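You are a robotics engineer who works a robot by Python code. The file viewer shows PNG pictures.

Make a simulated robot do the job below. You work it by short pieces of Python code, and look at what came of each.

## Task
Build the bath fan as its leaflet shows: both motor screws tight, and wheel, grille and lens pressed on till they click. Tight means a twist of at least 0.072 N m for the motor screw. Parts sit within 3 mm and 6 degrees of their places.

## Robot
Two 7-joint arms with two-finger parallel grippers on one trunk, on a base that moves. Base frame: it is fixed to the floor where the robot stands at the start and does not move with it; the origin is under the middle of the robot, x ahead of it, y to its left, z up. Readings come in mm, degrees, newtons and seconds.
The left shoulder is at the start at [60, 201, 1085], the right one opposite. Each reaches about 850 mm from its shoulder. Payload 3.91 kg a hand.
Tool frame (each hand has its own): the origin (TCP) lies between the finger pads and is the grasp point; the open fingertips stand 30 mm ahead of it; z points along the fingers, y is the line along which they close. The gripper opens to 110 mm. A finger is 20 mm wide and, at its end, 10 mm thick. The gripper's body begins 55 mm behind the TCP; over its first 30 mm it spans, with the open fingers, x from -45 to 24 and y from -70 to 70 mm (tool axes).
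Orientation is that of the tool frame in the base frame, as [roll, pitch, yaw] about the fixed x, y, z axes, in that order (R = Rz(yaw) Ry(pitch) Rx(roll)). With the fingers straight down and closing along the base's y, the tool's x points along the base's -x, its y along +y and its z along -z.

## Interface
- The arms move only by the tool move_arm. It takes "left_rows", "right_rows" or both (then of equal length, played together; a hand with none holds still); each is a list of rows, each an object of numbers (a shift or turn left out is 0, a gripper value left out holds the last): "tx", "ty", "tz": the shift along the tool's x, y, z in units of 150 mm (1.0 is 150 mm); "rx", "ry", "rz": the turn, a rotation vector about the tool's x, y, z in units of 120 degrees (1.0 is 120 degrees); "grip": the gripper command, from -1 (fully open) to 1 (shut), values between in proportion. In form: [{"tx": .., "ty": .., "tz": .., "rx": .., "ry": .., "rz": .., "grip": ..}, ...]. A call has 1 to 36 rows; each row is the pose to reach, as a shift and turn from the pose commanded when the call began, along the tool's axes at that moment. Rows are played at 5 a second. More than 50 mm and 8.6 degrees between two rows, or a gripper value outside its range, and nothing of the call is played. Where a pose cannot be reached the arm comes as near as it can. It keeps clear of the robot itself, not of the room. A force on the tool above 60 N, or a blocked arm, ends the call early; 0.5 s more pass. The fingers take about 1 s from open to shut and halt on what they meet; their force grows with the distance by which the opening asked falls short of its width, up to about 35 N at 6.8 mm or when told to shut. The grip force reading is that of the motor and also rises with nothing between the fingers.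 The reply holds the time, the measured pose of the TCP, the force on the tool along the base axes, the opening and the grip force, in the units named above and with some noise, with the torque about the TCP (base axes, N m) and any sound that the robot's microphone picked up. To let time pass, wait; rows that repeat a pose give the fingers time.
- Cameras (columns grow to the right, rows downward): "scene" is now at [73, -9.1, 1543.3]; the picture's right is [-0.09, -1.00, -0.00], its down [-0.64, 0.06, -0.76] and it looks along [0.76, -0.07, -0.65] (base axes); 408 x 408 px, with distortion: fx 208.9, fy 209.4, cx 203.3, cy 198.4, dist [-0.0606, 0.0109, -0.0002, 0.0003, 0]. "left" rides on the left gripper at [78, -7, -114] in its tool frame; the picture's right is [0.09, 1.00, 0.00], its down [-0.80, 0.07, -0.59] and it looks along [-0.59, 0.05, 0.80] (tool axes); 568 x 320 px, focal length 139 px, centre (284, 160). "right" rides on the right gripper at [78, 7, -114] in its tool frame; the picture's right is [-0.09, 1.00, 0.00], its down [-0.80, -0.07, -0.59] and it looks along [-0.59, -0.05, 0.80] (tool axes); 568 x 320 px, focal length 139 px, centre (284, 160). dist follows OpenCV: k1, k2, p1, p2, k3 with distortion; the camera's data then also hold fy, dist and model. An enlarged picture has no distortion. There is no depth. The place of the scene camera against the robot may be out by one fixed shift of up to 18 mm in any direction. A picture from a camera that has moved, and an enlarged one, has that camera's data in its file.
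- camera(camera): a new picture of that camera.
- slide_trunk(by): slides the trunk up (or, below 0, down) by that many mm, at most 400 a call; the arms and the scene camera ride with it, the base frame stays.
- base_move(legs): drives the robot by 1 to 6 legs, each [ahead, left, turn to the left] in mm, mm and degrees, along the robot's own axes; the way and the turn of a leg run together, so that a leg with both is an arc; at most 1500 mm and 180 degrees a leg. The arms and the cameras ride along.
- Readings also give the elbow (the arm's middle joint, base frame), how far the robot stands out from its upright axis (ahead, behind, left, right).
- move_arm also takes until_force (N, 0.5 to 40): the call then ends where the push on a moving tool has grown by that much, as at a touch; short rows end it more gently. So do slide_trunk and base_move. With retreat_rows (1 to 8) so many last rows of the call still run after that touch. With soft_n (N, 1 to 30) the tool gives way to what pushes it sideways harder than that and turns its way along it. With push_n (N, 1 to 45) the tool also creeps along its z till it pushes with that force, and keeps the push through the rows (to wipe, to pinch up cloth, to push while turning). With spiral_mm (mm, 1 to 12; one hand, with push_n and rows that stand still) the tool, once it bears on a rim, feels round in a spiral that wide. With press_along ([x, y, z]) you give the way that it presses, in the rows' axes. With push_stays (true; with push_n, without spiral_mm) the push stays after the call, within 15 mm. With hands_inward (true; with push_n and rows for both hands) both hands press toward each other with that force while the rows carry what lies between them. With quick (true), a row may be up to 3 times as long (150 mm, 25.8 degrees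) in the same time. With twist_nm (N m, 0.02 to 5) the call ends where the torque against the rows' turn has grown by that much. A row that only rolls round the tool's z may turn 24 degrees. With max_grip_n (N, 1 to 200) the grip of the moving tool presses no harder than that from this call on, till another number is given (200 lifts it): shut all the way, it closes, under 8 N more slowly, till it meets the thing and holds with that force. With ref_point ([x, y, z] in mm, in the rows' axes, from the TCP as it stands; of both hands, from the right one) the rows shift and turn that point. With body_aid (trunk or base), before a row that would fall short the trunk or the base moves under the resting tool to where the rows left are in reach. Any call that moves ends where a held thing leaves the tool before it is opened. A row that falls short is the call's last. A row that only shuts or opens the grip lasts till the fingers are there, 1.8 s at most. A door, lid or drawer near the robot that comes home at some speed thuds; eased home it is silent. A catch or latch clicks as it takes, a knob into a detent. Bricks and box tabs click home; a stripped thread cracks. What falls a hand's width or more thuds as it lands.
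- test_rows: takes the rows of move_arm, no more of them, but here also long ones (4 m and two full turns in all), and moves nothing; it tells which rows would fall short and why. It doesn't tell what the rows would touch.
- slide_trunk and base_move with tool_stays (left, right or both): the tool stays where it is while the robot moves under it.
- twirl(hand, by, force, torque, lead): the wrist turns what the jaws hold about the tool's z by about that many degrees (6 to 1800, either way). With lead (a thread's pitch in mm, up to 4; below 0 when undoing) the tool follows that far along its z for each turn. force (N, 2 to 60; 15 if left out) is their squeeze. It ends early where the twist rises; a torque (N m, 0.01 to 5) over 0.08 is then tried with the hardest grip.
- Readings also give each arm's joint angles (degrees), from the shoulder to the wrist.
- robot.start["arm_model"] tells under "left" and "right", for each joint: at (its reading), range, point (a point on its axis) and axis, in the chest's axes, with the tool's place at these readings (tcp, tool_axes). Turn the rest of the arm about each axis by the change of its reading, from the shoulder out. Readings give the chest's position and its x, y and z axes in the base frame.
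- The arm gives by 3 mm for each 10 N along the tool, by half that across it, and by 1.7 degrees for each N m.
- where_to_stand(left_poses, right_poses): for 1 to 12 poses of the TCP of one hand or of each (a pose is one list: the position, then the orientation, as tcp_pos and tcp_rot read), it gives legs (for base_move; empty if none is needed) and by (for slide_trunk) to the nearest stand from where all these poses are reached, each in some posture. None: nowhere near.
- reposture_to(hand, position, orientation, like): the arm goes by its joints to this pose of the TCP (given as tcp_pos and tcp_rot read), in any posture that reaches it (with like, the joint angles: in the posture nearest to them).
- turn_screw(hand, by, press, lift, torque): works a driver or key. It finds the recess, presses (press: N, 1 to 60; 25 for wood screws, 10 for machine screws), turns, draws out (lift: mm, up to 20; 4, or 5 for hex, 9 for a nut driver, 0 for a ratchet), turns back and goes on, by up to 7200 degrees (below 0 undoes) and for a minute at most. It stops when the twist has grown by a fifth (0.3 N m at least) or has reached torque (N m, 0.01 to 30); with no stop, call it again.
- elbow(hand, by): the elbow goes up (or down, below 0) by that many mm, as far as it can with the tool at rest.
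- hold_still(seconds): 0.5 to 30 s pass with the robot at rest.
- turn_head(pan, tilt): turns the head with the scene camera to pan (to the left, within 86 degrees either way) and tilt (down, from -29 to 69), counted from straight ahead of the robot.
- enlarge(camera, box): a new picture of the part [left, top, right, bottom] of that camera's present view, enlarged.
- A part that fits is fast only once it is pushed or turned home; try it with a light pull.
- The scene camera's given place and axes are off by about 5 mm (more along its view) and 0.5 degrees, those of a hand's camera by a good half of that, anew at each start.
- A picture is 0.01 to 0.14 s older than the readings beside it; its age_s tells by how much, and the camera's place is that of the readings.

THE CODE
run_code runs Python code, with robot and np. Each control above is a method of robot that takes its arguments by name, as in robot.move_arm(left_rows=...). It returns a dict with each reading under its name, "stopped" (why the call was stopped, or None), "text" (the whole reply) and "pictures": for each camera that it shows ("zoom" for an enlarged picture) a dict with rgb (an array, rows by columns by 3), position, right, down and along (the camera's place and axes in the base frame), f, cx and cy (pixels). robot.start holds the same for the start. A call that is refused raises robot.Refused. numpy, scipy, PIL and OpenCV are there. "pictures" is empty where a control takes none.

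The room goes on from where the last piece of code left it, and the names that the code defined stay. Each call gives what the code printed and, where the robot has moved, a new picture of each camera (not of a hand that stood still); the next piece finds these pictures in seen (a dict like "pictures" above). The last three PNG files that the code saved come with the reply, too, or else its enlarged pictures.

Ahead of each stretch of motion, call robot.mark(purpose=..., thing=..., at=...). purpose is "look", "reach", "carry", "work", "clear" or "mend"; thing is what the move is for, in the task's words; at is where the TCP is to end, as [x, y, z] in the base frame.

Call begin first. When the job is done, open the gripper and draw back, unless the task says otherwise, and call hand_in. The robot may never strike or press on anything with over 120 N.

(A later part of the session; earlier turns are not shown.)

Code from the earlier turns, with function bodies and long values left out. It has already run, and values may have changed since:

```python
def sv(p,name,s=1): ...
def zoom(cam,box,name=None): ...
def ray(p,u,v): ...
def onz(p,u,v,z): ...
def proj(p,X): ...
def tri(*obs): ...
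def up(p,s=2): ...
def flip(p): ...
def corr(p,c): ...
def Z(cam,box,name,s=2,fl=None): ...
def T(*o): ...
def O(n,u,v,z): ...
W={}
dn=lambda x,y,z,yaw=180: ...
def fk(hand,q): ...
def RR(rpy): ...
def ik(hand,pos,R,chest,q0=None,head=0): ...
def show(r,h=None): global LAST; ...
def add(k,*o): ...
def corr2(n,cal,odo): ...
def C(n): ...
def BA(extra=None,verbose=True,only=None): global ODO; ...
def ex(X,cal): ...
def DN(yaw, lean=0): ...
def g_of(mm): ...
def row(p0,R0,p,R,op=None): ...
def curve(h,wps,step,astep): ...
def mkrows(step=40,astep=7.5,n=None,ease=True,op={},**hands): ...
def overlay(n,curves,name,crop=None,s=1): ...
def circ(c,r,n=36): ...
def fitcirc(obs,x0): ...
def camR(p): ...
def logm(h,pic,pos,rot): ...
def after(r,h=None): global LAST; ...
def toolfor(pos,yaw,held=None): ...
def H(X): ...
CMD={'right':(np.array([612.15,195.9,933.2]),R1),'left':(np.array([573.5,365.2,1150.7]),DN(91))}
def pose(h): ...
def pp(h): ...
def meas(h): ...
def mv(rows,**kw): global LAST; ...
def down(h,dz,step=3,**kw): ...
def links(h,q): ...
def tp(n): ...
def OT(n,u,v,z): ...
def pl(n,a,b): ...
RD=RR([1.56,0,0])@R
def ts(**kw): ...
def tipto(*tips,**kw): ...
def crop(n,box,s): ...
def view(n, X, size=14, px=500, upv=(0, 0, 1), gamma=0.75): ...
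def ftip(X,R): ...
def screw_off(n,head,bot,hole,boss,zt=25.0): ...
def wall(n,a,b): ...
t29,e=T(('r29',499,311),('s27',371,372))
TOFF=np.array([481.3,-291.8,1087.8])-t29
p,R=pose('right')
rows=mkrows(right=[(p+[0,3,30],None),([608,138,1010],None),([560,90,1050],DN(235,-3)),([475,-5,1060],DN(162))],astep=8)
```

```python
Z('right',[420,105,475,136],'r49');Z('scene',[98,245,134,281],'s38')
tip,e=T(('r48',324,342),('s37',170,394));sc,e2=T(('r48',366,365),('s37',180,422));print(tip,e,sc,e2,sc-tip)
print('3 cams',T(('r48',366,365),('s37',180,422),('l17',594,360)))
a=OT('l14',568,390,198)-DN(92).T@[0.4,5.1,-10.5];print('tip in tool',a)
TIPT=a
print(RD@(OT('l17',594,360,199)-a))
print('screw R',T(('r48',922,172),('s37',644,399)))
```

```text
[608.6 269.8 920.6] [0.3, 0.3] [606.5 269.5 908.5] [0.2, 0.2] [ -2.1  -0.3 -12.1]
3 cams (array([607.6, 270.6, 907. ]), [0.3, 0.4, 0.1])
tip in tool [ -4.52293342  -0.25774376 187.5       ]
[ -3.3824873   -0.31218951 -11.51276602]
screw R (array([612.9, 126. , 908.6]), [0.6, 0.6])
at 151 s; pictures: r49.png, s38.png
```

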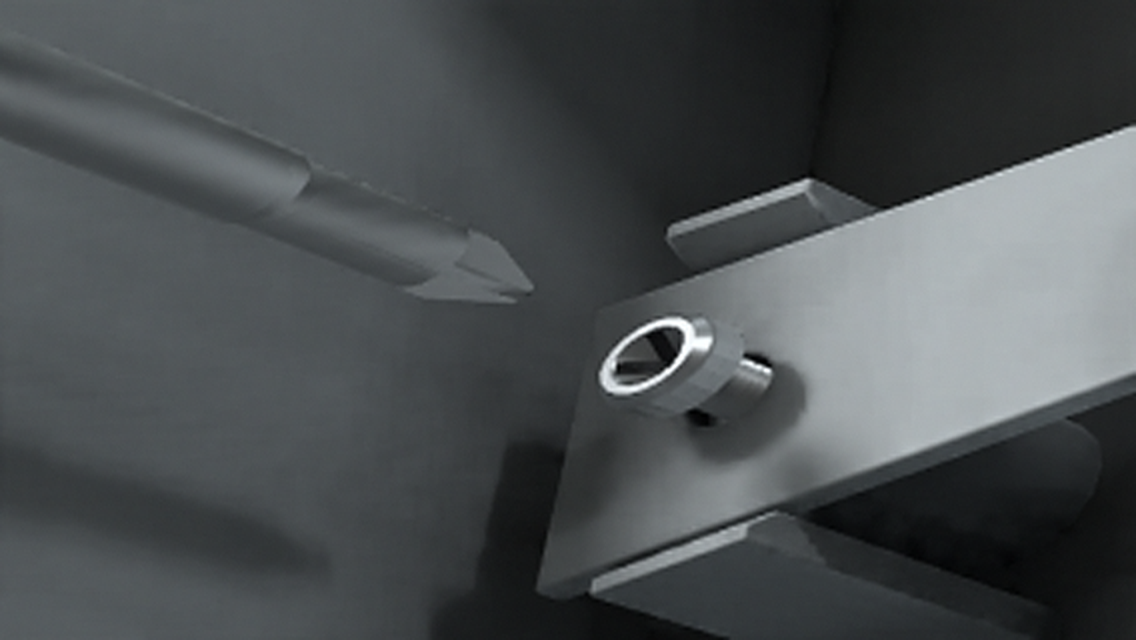

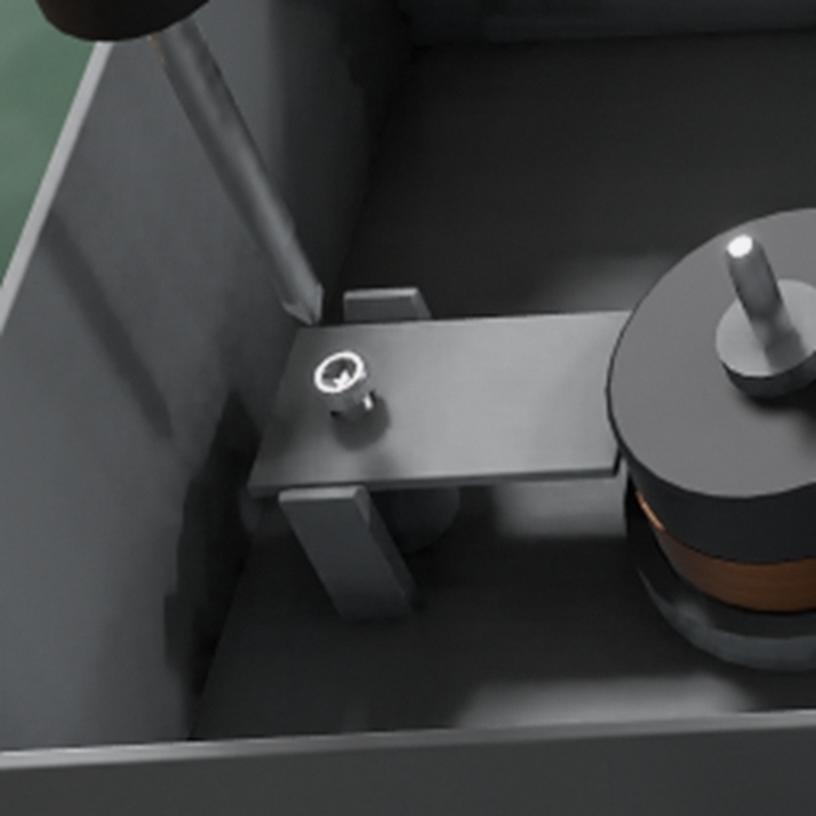

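```python
tip,e=T(('r49',524,296),('s38',314,323));sc,e2=T(('r49',646,356),('s38',339,372));print(tip,e,sc,e2,sc-tip)
for dz in (11,12,13): print(dz,O('r49',646,356,907)-O('r49',524,296,907+dz),O('s38',339,372,907)-O('s38',314,323,907+dz))
p,R=pose('left')
r=mv(mkrows(left=[(p+[-2.6,-0.3,-9],None)],step=4))
Z('right',[420,105,475,136],'r50');Z('scene',[98,245,134,281],'s39');Z('left',[244,85,324,135],'l18');
```

```text
[608.  270.  921.1] [0.0, 0.0] [605.3 268.1 910.9] [0.1, 0.1] [ -2.7  -1.9 -10.2]
11 [ -2.3  -1.3 -11. ] [ -2.1  -1.6 -11. ]
12 [ -1.5  -0.3 -12. ] [ -1.4  -1.1 -12. ]
13 [ -0.7   0.7 -13. ] [ -0.7  -0.6 -13. ]
time_s: 152.1
left_force: [-0.8, -0.1, -3.9]
left_moment: [0.0, -0.01, 0.03]
left_opening: 41.9
left_grip_force: 35.2
left_joint angles: [-3.3, 24.1, -3.0, 80.9, -21.2, 75.8, -87.0]
left_elbow: [298.7, 270.1, 1377.8]
left joints allow a turn about the tool's z of: [90.0, -300.0]
chest position: [131.9, -46.1, 1084.0]
left cam [ 607.9  270.2 1095.5] [179.87  -1.65  91.96] read [608.0, 269.9, 1095.6] [179.9, -1.7, 91.9] cmd [ 606.4  270.  1094.3] [179.95  -1.56  92.  ]
at 152 s; pictures: scene, left, r50.png, s39.png, l18.png
```

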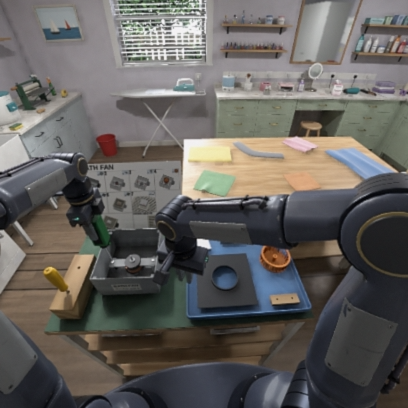

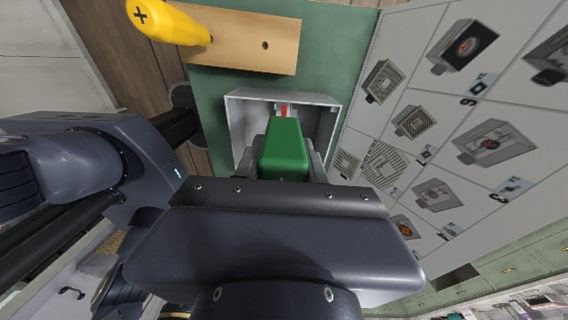

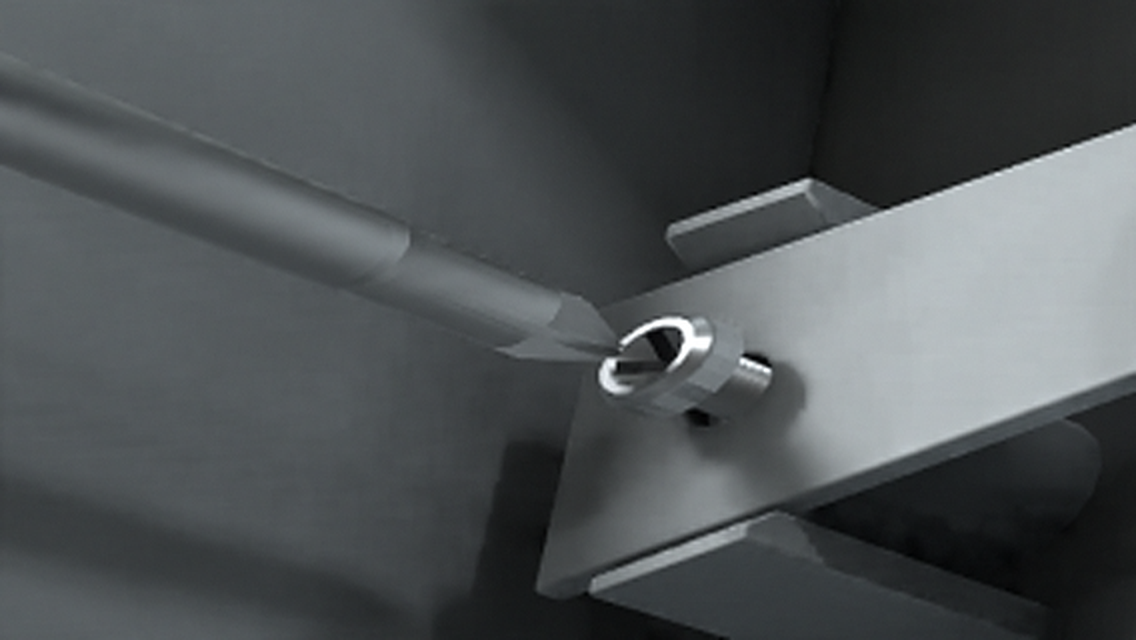

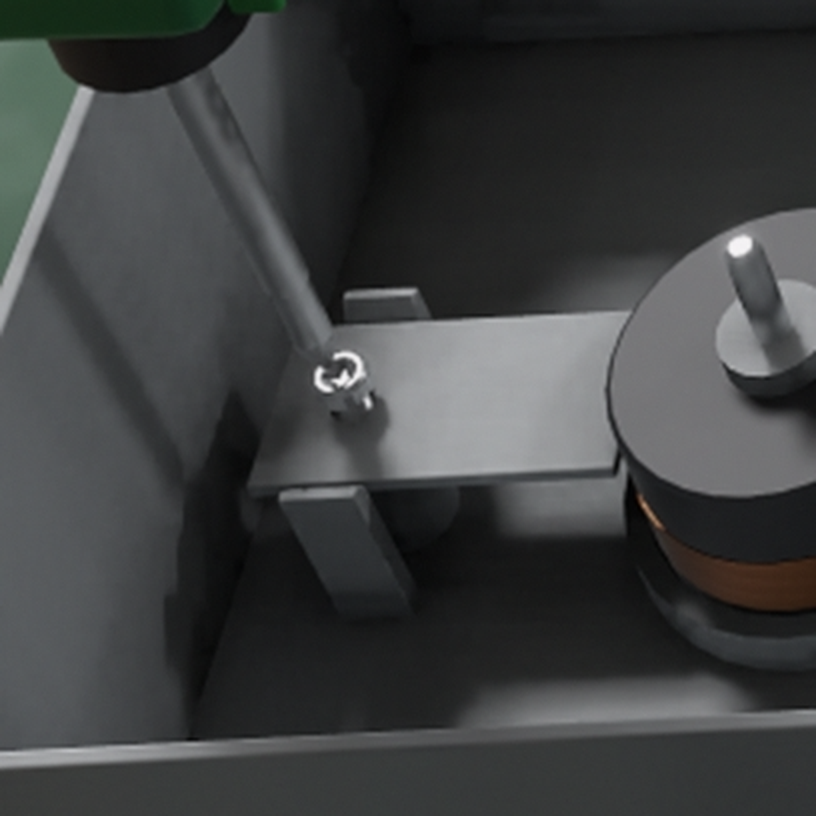

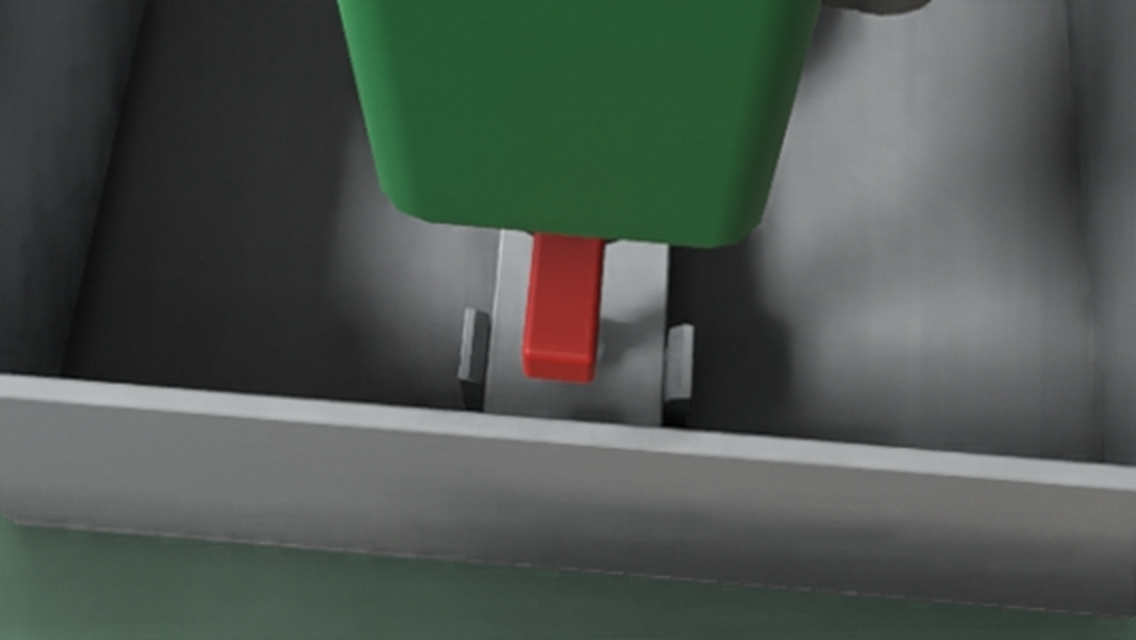

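```python
p,R=pose('left')
robot.mark(purpose='work',thing='motor screw',at=(p+[0,-1,-10]).round().tolist())
d=row(p,R,p+[-0.3,-1.2,0],R)
r=mv({'left_rows':[d]})
r=mv({'left_rows':[{}]*10},push_n=12)
Z('right',[420,105,475,136],'r51');Z('scene',[98,245,134,281],'s40');
```

```text
time_s: 152.6
left_force: [0.2, -0.8, -4.2]
left_moment: [0.02, 0.01, -0.01]
left_opening: 41.9
left_grip_force: 35.1
left_joint angles: [-3.4, 23.9, -3.0, 81.2, -21.2, 75.8, -86.9]
left_elbow: [298.7, 270.1, 1377.8]
left joints allow a turn about the tool's z of: [90.0, -300.0]
chest position: [131.9, -46.1, 1084.0]
left cam [ 606.9  269.9 1096.2] [179.92  -1.68  91.88] read [606.4, 270.2, 1095.7] [179.9, -1.7, 91.9] cmd [ 606.1  268.8 1094.3] [179.95  -1.56  92.  ]
time_s: 154.8
left_force: [0.0, -0.7, 6.5]
left_mean force: [-0.36, -0.02, 6.54]
left_moment: [-0.04, 0.07, 0.01]
left_opening: 41.9
left_grip_force: 35.1
left_joint angles: [-3.1, 24.3, -3.0, 81.6, -21.2, 74.8, -86.8]
left_elbow: [303.9, 268.7, 1377.1]
left joints allow a turn about the tool's z of: [90.0, -300.0]
chest position: [131.1, -47.8, 1084.4]
left cam [ 608.2  269.3 1089.7] [179.77  -1.61  91.97] read [608.1, 269.5, 1089.4] [179.8, -1.6, 91.9] cmd [ 606.1  268.8 1089.7] [179.95  -1.56  92.  ]
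at 156 s; pictures: scene, left, r51.png, s40.png
```

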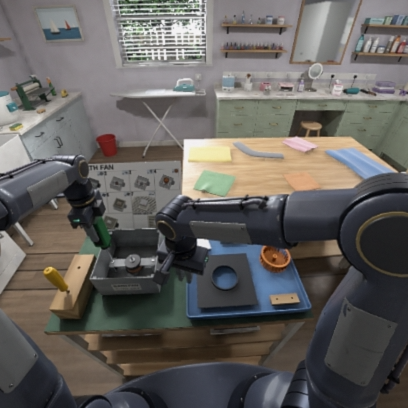

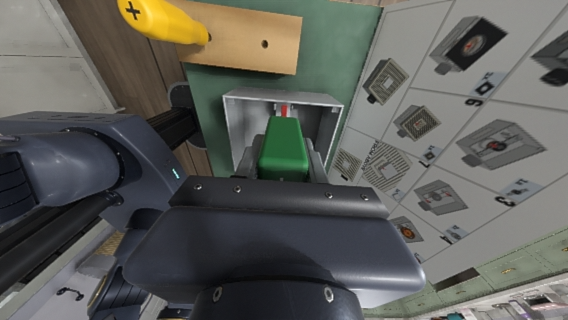

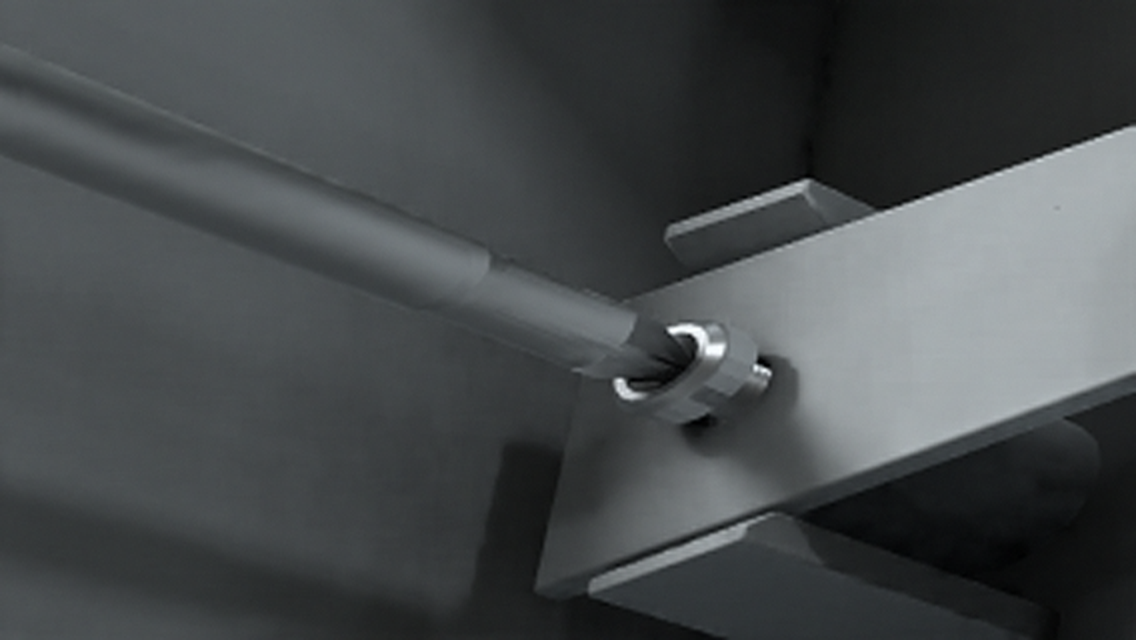

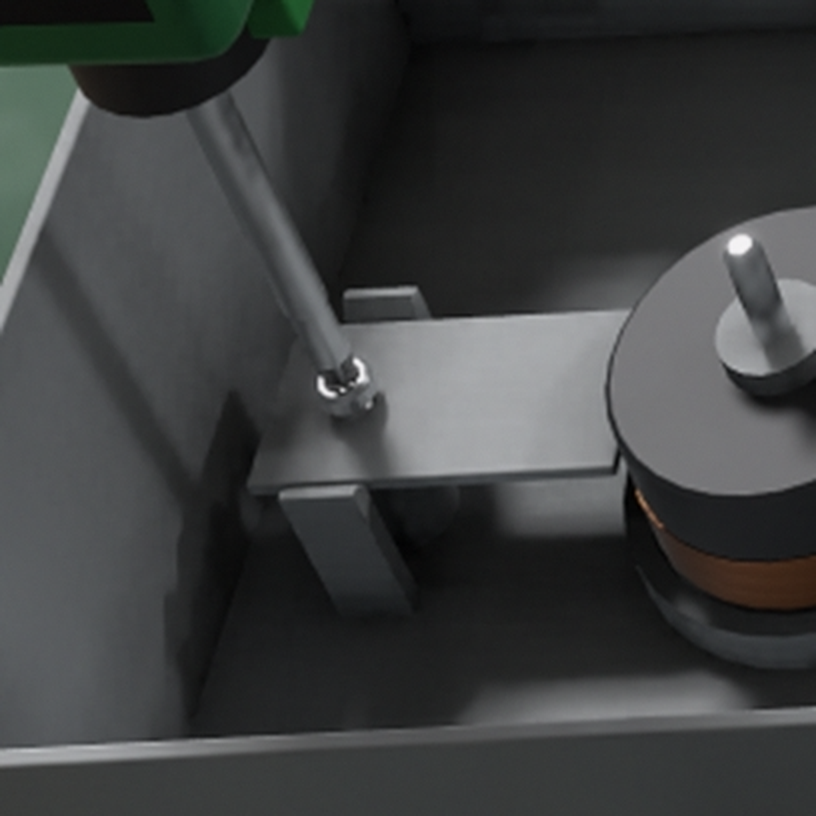

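```python
r=mv({'left_rows':[{}]*15},push_n=16)
Z('right',[420,105,475,136],'r52');Z('scene',[98,245,134,281],'s41');
```

```text
time_s: 160.8
left_force: [-0.7, 1.0, 12.7]
left_mean force: [-1.32, 0.15, 11.73]
left_moment: [-0.02, 0.13, 0.6]
left_opening: 41.9
left_grip_force: 35.0
left_joint angles: [-3.0, 24.6, -3.2, 82.0, -21.1, 74.0, -85.7]
left_elbow: [305.4, 266.4, 1375.8]
left joints allow a turn about the tool's z of: [90.0, -300.0]
chest position: [130.7, -48.0, 1084.4]
heard: click
left cam [ 607.6  269.  1085.6] [179.8   -1.57  93.14] read [607.0, 268.9, 1086.1] [179.7, -1.6, 93.0] cmd [ 606.1  268.8 1085.8] [179.95  -1.56  92.  ]
at 161 s; pictures: scene, left, r52.png, s41.png
```

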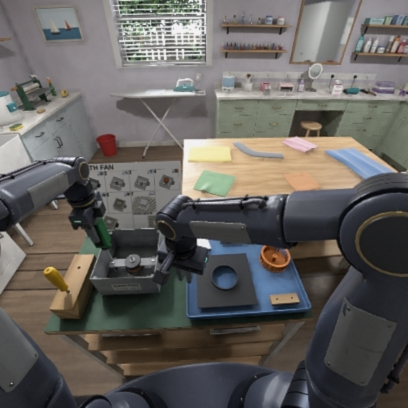

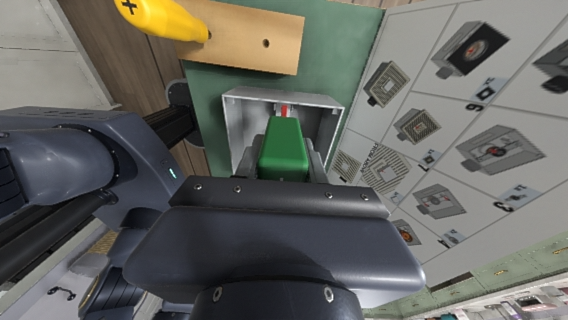

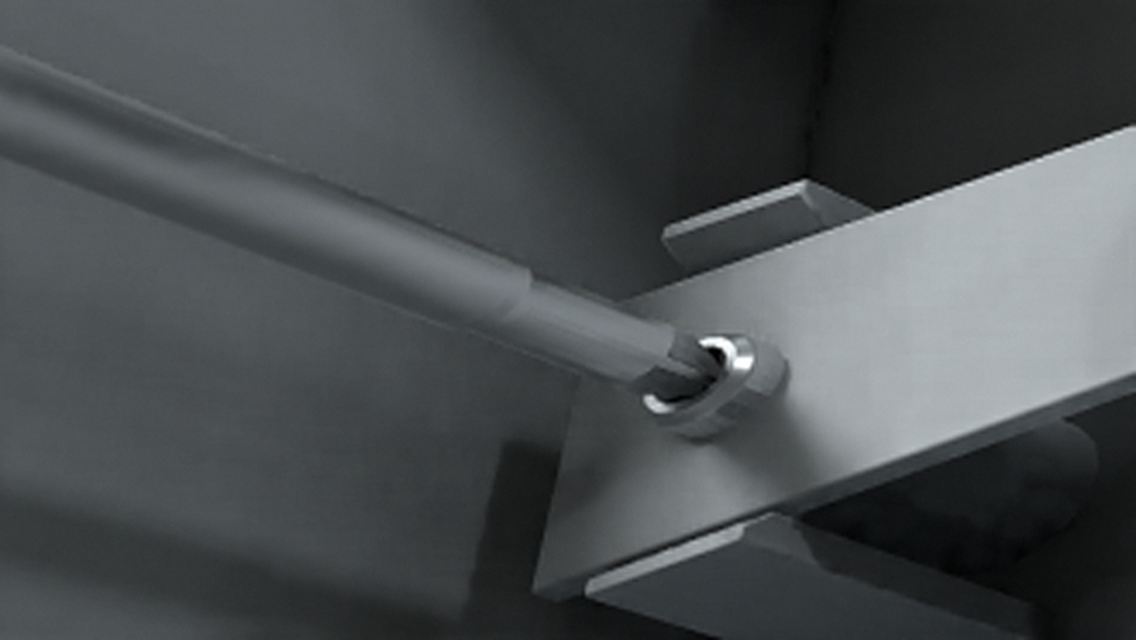

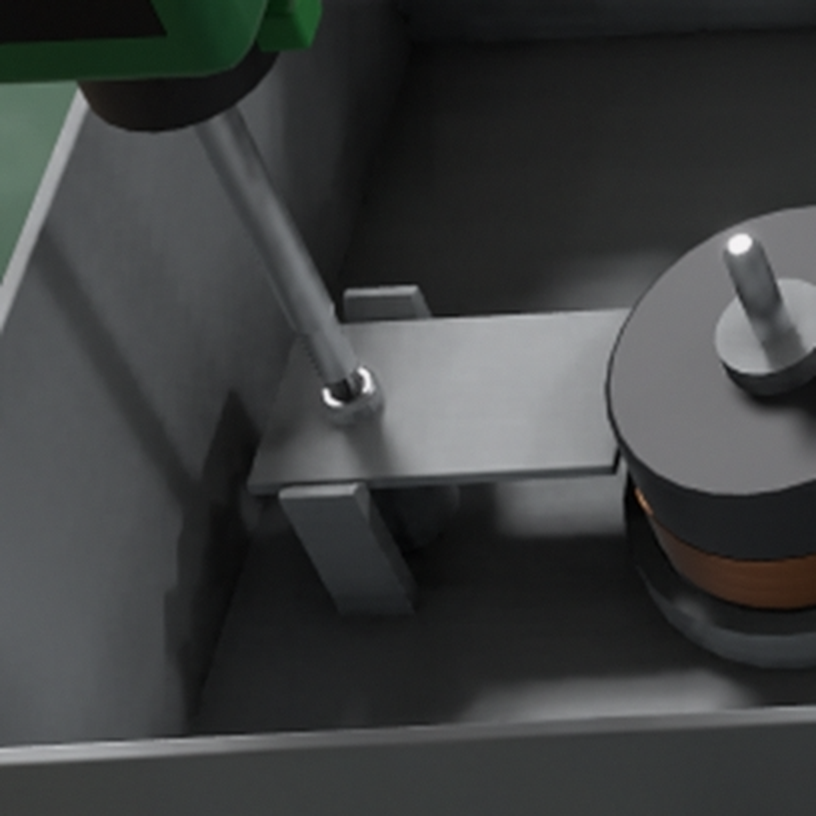

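```python
CMD['left'][0][2]=1080.3
p,R=pose('left')
tg=np.array([612.6,125.3,1101])
robot.mark(purpose='reach',thing='motor screw',at=tg.round().tolist())
r=mv(mkrows(left=[(p+[0,0,18],None),([608,235,1136],None),([611,160,1138],None),(tg+[0,1,12],None),(tg,None)],step=26))
Z('right',[340,122,395,153],'r53');Z('scene',[132,245,168,281],'s42');Z('left',[244,85,324,135],'l19');
```

```text
time_s: 163.2
left_force: [0.2, 0.6, -3.0]
left_moment: [0.01, -0.02, -0.02]
left_opening: 41.9
left_grip_force: 33.9
left_joint angles: [-17.5, 29.3, 1.6, 82.1, -22.0, 76.7, -67.5]
left_elbow: [328.2, 223.0, 1378.0]
left joints allow a turn about the tool's z of: [110.0, -280.0]
chest position: [133.3, -48.2, 1084.0]
left cam [ 613.1  125.3 1099.7] [179.91  -1.63  91.65] read [612.5, 124.7, 1097.9] [179.8, -1.5, 91.7] cmd [ 612.6  125.3 1101. ] [179.95  -1.56  92.  ]
at 163 s; pictures: scene, left, r53.png, s42.png, l19.png
```

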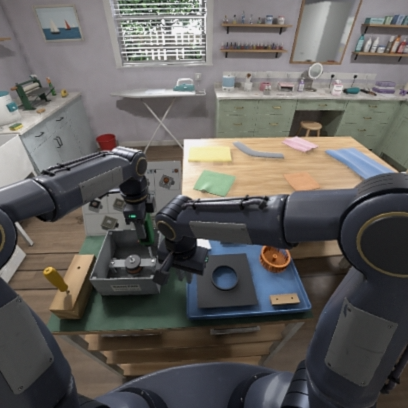

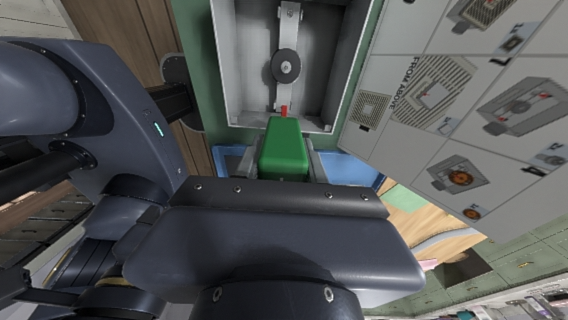

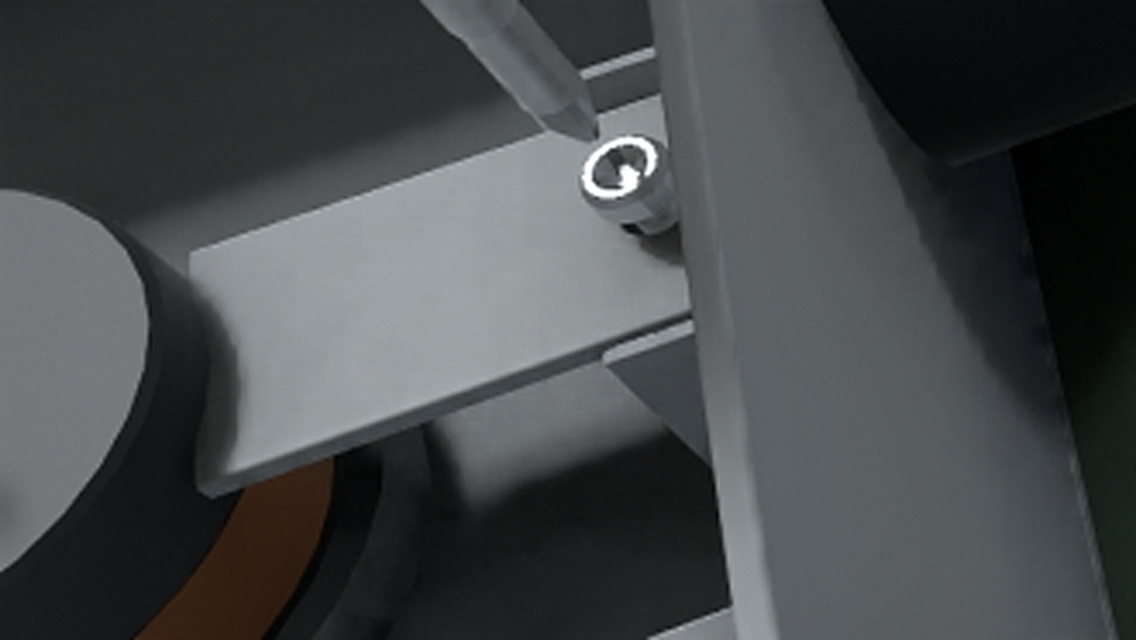

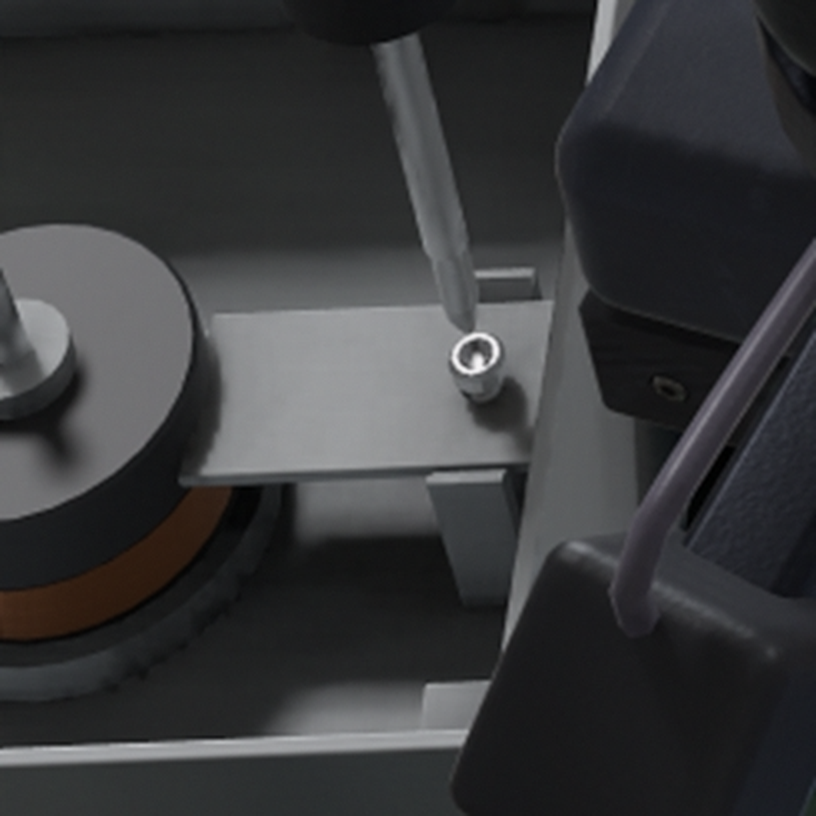

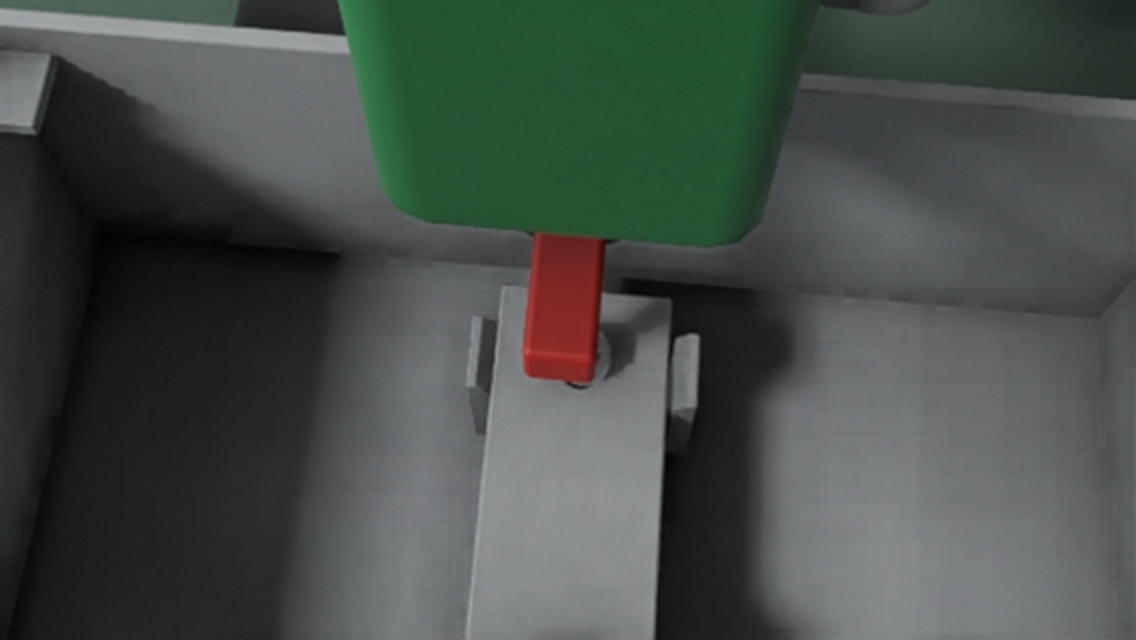

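```python
for dz in (2,3,4,5,6): print(dz,O('r53',620,167,908)-O('r53',594,139,908+dz),O('s42',476,354,908)-O('s42',468,331,908+dz))
print(RD@(OT('l19',583,352,191)-TIPT), RD@(OT('l18',576,345,189)-TIPT))
print(O('r53',620,167,907),O('r53',650,210,897.5),O('s42',476,354,907),O('s42',483,386,897.5))
```

```text
2 [-3.1 -1.6 -2. ] [-2.9 -1.5 -2. ]
3 [-2.3 -1.2 -3. ] [-2.3 -1.2 -3. ]
4 [-1.5 -0.8 -4. ] [-1.6 -0.9 -4. ]
5 [-0.6 -0.3 -5. ] [-1.  -0.6 -5. ]
6 [ 0.2  0.1 -6. ] [-0.3 -0.4 -6. ]
[-1.50239536  0.64591518 -3.48370694] [-0.25709087  0.17482871 -1.4957949 ]
[611.5 126.7 907. ] [612.1 127.8 897.5] [611.4 125.5 907. ] [611.6 125.9 897.5]
at 163 s; pictures: none, as the robot has not moved
```

```python
p,R=pose('left')
robot.mark(purpose='work',thing='motor screw',at=[611,125,1086])
r=mv({'left_rows':[row(p,R,p+[-1.3,-0.3,-3],R)]})
r=mv({'left_rows':[{}]*18},push_n=15)
Z('right',[340,122,395,153],'r54');Z('scene',[132,245,168,281],'s43');
```

```text
time_s: 163.7
left_force: [0.4, -0.4, -4.3]
left_moment: [0.01, -0.01, 0.04]
left_opening: 41.9
left_grip_force: 35.0
left_joint angles: [-17.5, 29.3, 1.6, 82.5, -22.1, 76.2, -67.4]
left_elbow: [328.2, 223.0, 1378.0]
left joints allow a turn about the tool's z of: [110.0, -280.0]
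chest position: [133.3, -48.2, 1084.0]
left cam [ 613.   125.4 1095.8] [179.85  -1.7   91.79] read [612.6, 125.7, 1095.2] [179.8, -1.6, 91.7] cmd [ 611.3  125.  1098. ] [179.95  -1.56  92.  ]
time_s: 167.6
left_force: [-0.7, -0.2, 10.3]
left_mean force: [-1.6, -0.15, 9.82]
left_moment: [0.0, 0.26, 0.01]
left_opening: 41.9
left_grip_force: 34.9
left_joint angles: [-17.0, 29.9, 1.6, 83.3, -22.1, 74.9, -67.3]
left_elbow: [329.2, 223.3, 1378.8]
left joints allow a turn about the tool's z of: [120.0, -280.0]
chest position: [131.3, -48.1, 1084.6]
left cam [ 612.4  125.4 1087. ] [-179.86   -1.55   91.79] read [611.5, 125.3, 1087.1] [-179.9, -1.5, 91.8] cmd [ 611.3  125.  1087.1] [179.95  -1.56  92.  ]
at 168 s; pictures: scene, left, r54.png, s43.png
```

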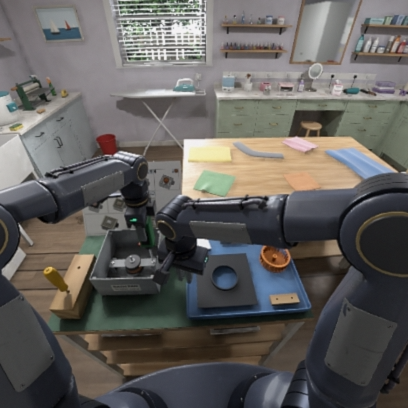

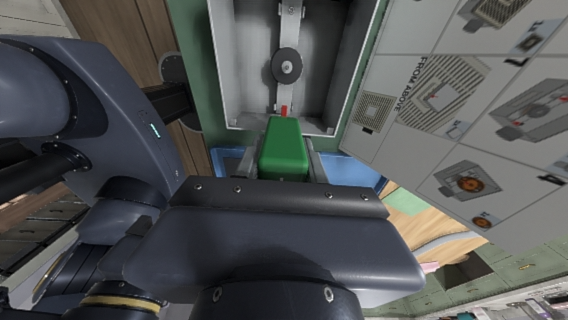

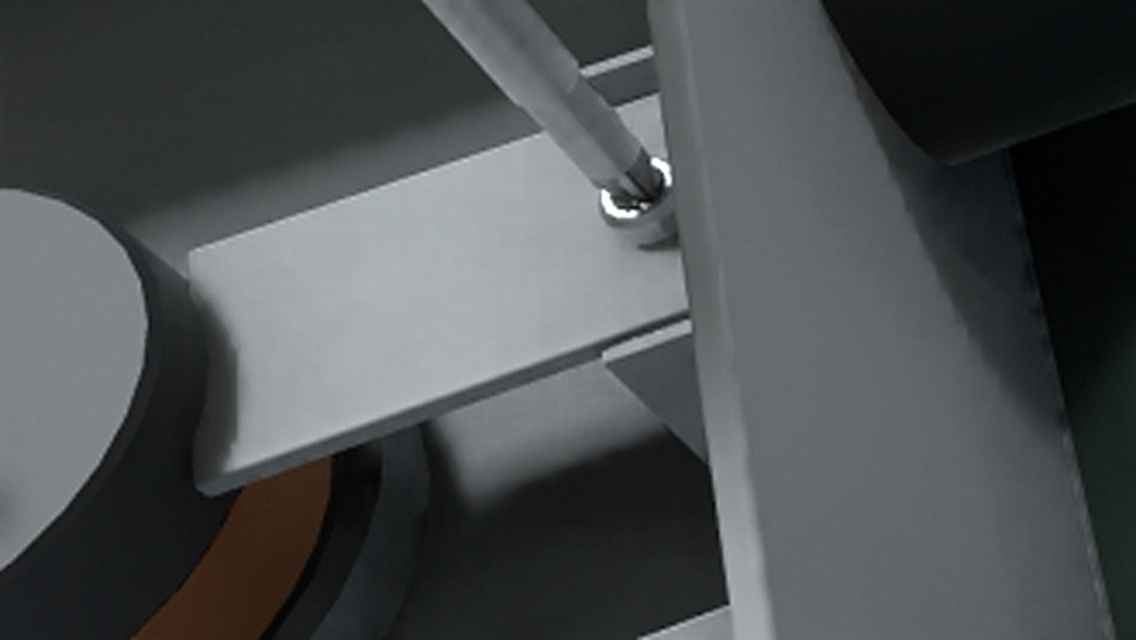

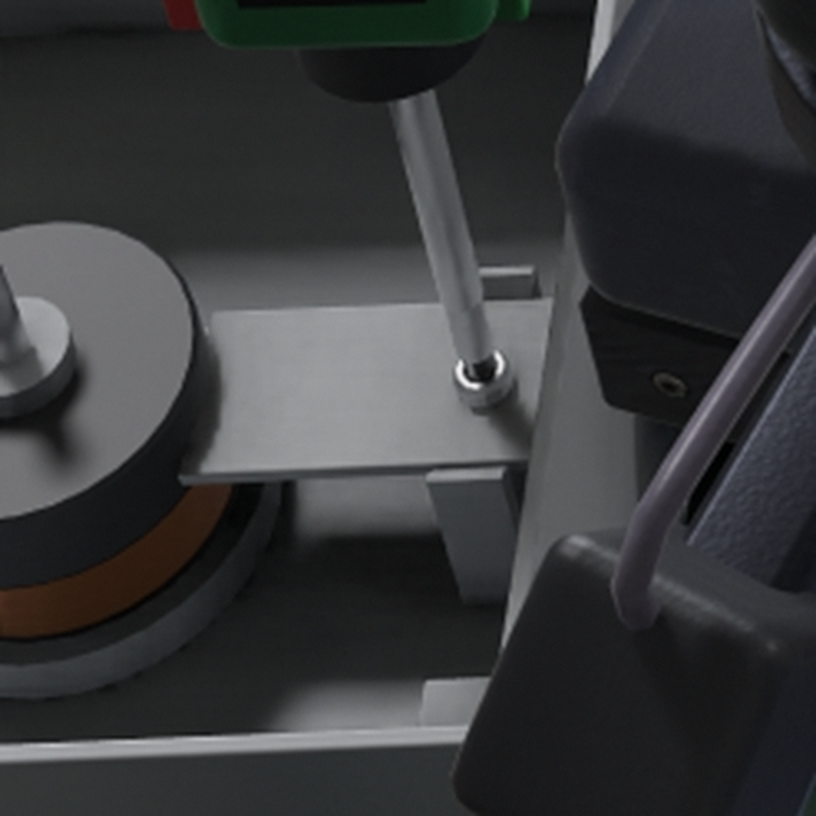

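```python
r=mv({'left_rows':[{}]*9},push_n=16)
Z('right',[340,122,395,153],'r55');Z('scene',[132,245,168,281],'s44');
```

```text
time_s: 170.4
left_force: [-1.8, -0.9, 12.9]
left_mean force: [-2.35, -0.3, 12.38]
left_moment: [-0.06, 0.29, 0.46]
left_opening: 41.9
left_grip_force: 35.1
left_joint angles: [-16.9, 30.0, 1.4, 83.3, -21.9, 74.8, -66.6]
left_elbow: [328.2, 222.5, 1377.9]
left joints allow a turn about the tool's z of: [120.0, -280.0]
chest position: [131.2, -48.2, 1084.6]
heard: click
left cam [ 611.9  126.  1085.1] [-179.96   -1.5    92.56] read [612.2, 125.5, 1086.0] [-179.9, -1.5, 92.6] cmd [ 611.3  125.  1085.5] [179.95  -1.56  92.  ]
at 170 s; pictures: scene, r55.png, s44.png
```

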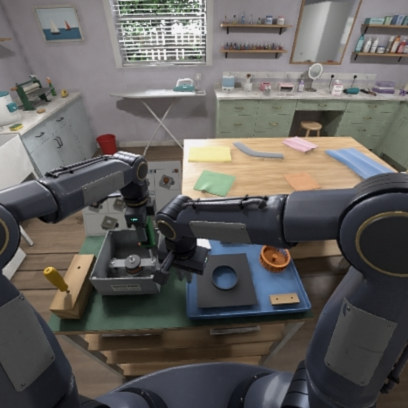

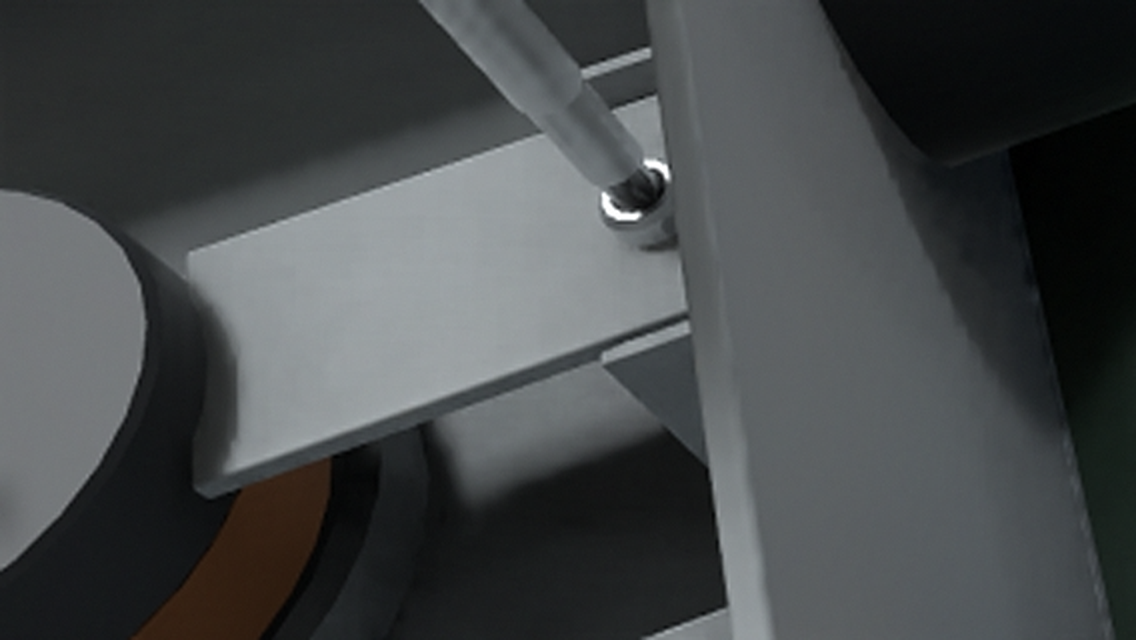

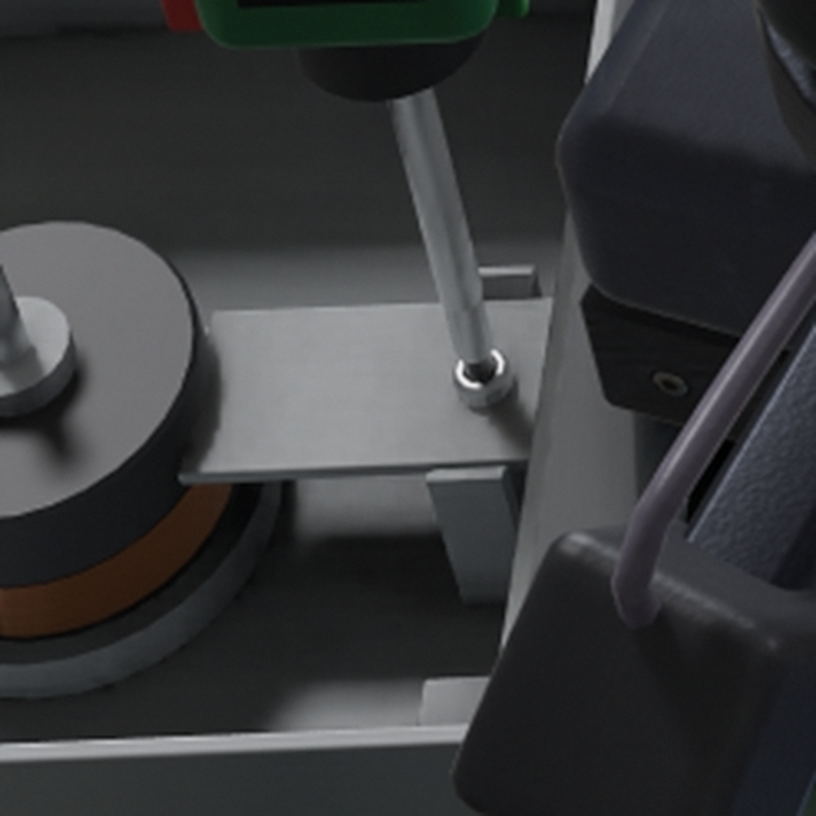

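```python
print('wheel top outer',fitcirc({'r7':[(736,60),(984,95),(865,186),(770,140),(945,160)],'s10':[(491,215),(694,262),(565,157),(615,324)],'l5':[(612,62),(885,185),(680,11),(815,234)],'r1':[(702,70),(943,85),(830,163)]},[634,-319,900,50]))
print('wheel top inner',fitcirc({'r7':[(751,60),(968,92),(865,171)],'s10':[(504,218),(681,260),(567,168),(612,313)],'l5':[(631,70),(866,180),(690,25),(805,219)]},[634,-319,900,45]))
print('hub',fitcirc({'r7':[(836,75),(873,77),(855,59),(855,93)],'s10':[(572,246),(602,249)],'l5':[(708,115),(748,128)]},[634,-319,895,8]))
print('plate ring outer',fitcirc({'r7':[(253,288),(500,245),(400,141),(345,394)],'s10':[(145,385),(335,395),(230,303),(240,479)],'l5':[(201,185),(428,255),(275,111),(355,331)],'s2':[(234,345),(521,350),(375,228),(380,460)]},[560,-127,890,42]))
print({k:W[k].round(1) for k in W if k.startswith(('plate','lens','led','gr'))})
print('shaft',T(('r48',586,213),('s37',391,355)),'collar',T(('r48',645,252),('s37',408,399)))
```

```text
wheel top outer (array([ 634.8, -319.9,  903.8,   52.4]), np.float64(0.82))
wheel top inner (array([ 633.5, -319.4,  904.8,   45.6]), np.float64(0.84))
hub (array([ 632.8, -319.1,  895.3,    8. ]), np.float64(0.18))
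plate ring outer (array([ 559. , -126.4,  889.7,   47.2]), np.float64(0.69))
{'plateNL': array([459.2, -34.9, 878.4]), 'plateNR': array([ 467.9, -226.8,  878.4]), 'plateFL': array([650.4, -26.3, 878.6]), 'plateFR': array([ 659.5, -218.1,  878.3]), 'lensNL': array([668. , -28.9, 880.4]), 'lensNR': array([683.6, -85.1, 880.3]), 'grNR': array([ 724.1, -339.3,  884.6]), 'grNL': array([ 713.5, -121.9,  884.7]), 'grFL': array([ 930.3, -112.6,  884.7]), 'lensFL': array([722.6, -14.7, 880.3]), 'lensFR': array([737.7, -69.8, 880.5]), 'led': array([ 827.2, -226.1,  898.4]), 'grFR': array([ 939.6, -328.2,  885. ]), 'ledNL': array([ 800.9, -202.1,  896.1]), 'ledNR': array([ 803.1, -252.2,  895.5]), 'ledFL': array([ 851.4, -201. ,  896.7]), 'ledFR': array([ 852.1, -249.7,  897.7])}
shaft (array([610. , 197.8, 938. ]), [0.4, 0.4]) collar (array([608.6, 197. , 916.7]), [0.3, 0.3])
at 170 s; pictures: none, as the robot has not moved
```

```python
CMD['left']=(np.array([612.,125.3,1079]),RD)
p,R=pose('left')
tg=np.array([568.2,368.6,939])+[0.2,-0.7,187.3]
robot.mark(purpose='carry',thing='electric driver',at=tg.round().tolist())
rows=mkrows(left=[(p+[0,0,25],None),([603,190,1175],None),([576,330,1182],None),(tg+[0,-1,18],None),(tg,None)],right=[([600,-260,1000],DN(180)),([633,-319.2,950],DN(182))],op={'right':30},step=32)
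r=mv(rows)
Z('left',[244,85,324,135],'l20');Z('scene',[45,235,115,305],'s45');Z('right',[194,70,374,190],'r56');
```

```text
time_s: 174.4
left_force: [-0.5, 0.4, -2.4]
left_moment: [-0.01, -0.01, -0.03]
left_opening: 41.9
left_grip_force: 35.1
left_joint angles: [6.8, 18.1, -5.1, 77.5, -19.9, 80.2, -102.0]
left_elbow: [265.2, 287.8, 1381.0]
right_force: [0.2, 0.3, -0.5]
right_moment: [0.0, 0.03, -0.04]
right_opening: 30.2
right_grip_force: 0.2
right_joint angles: [5.3, 30.8, -7.5, 95.8, -20.3, 51.0, 3.8]
right_elbow: [388.0, -345.0, 1352.2]
left joints allow a turn about the tool's z of: [70.0, -330.0]
right joints allow a turn about the tool's z of: [230.0, -200.0]
chest position: [133.3, -47.1, 1084.5]
left cam [ 569.2  367.9 1126.3] [179.91  -1.67  91.67] read [569.0, 368.3, 1125.7] [179.9, -1.7, 91.7] cmd [ 568.4  367.9 1126.3] [179.95  -1.56  92.  ]
right cam [ 633.4 -318.9  949.8] [ 179.87    0.2  -178.2 ] read [633.5, -319.5, 951.1] [179.9, 0.2, -178.2] cmd [ 633.  -319.2  950. ] [-180.    0. -178.]
at 174 s; pictures: scene, right, left, l20.png, s45.png, r56.png
```

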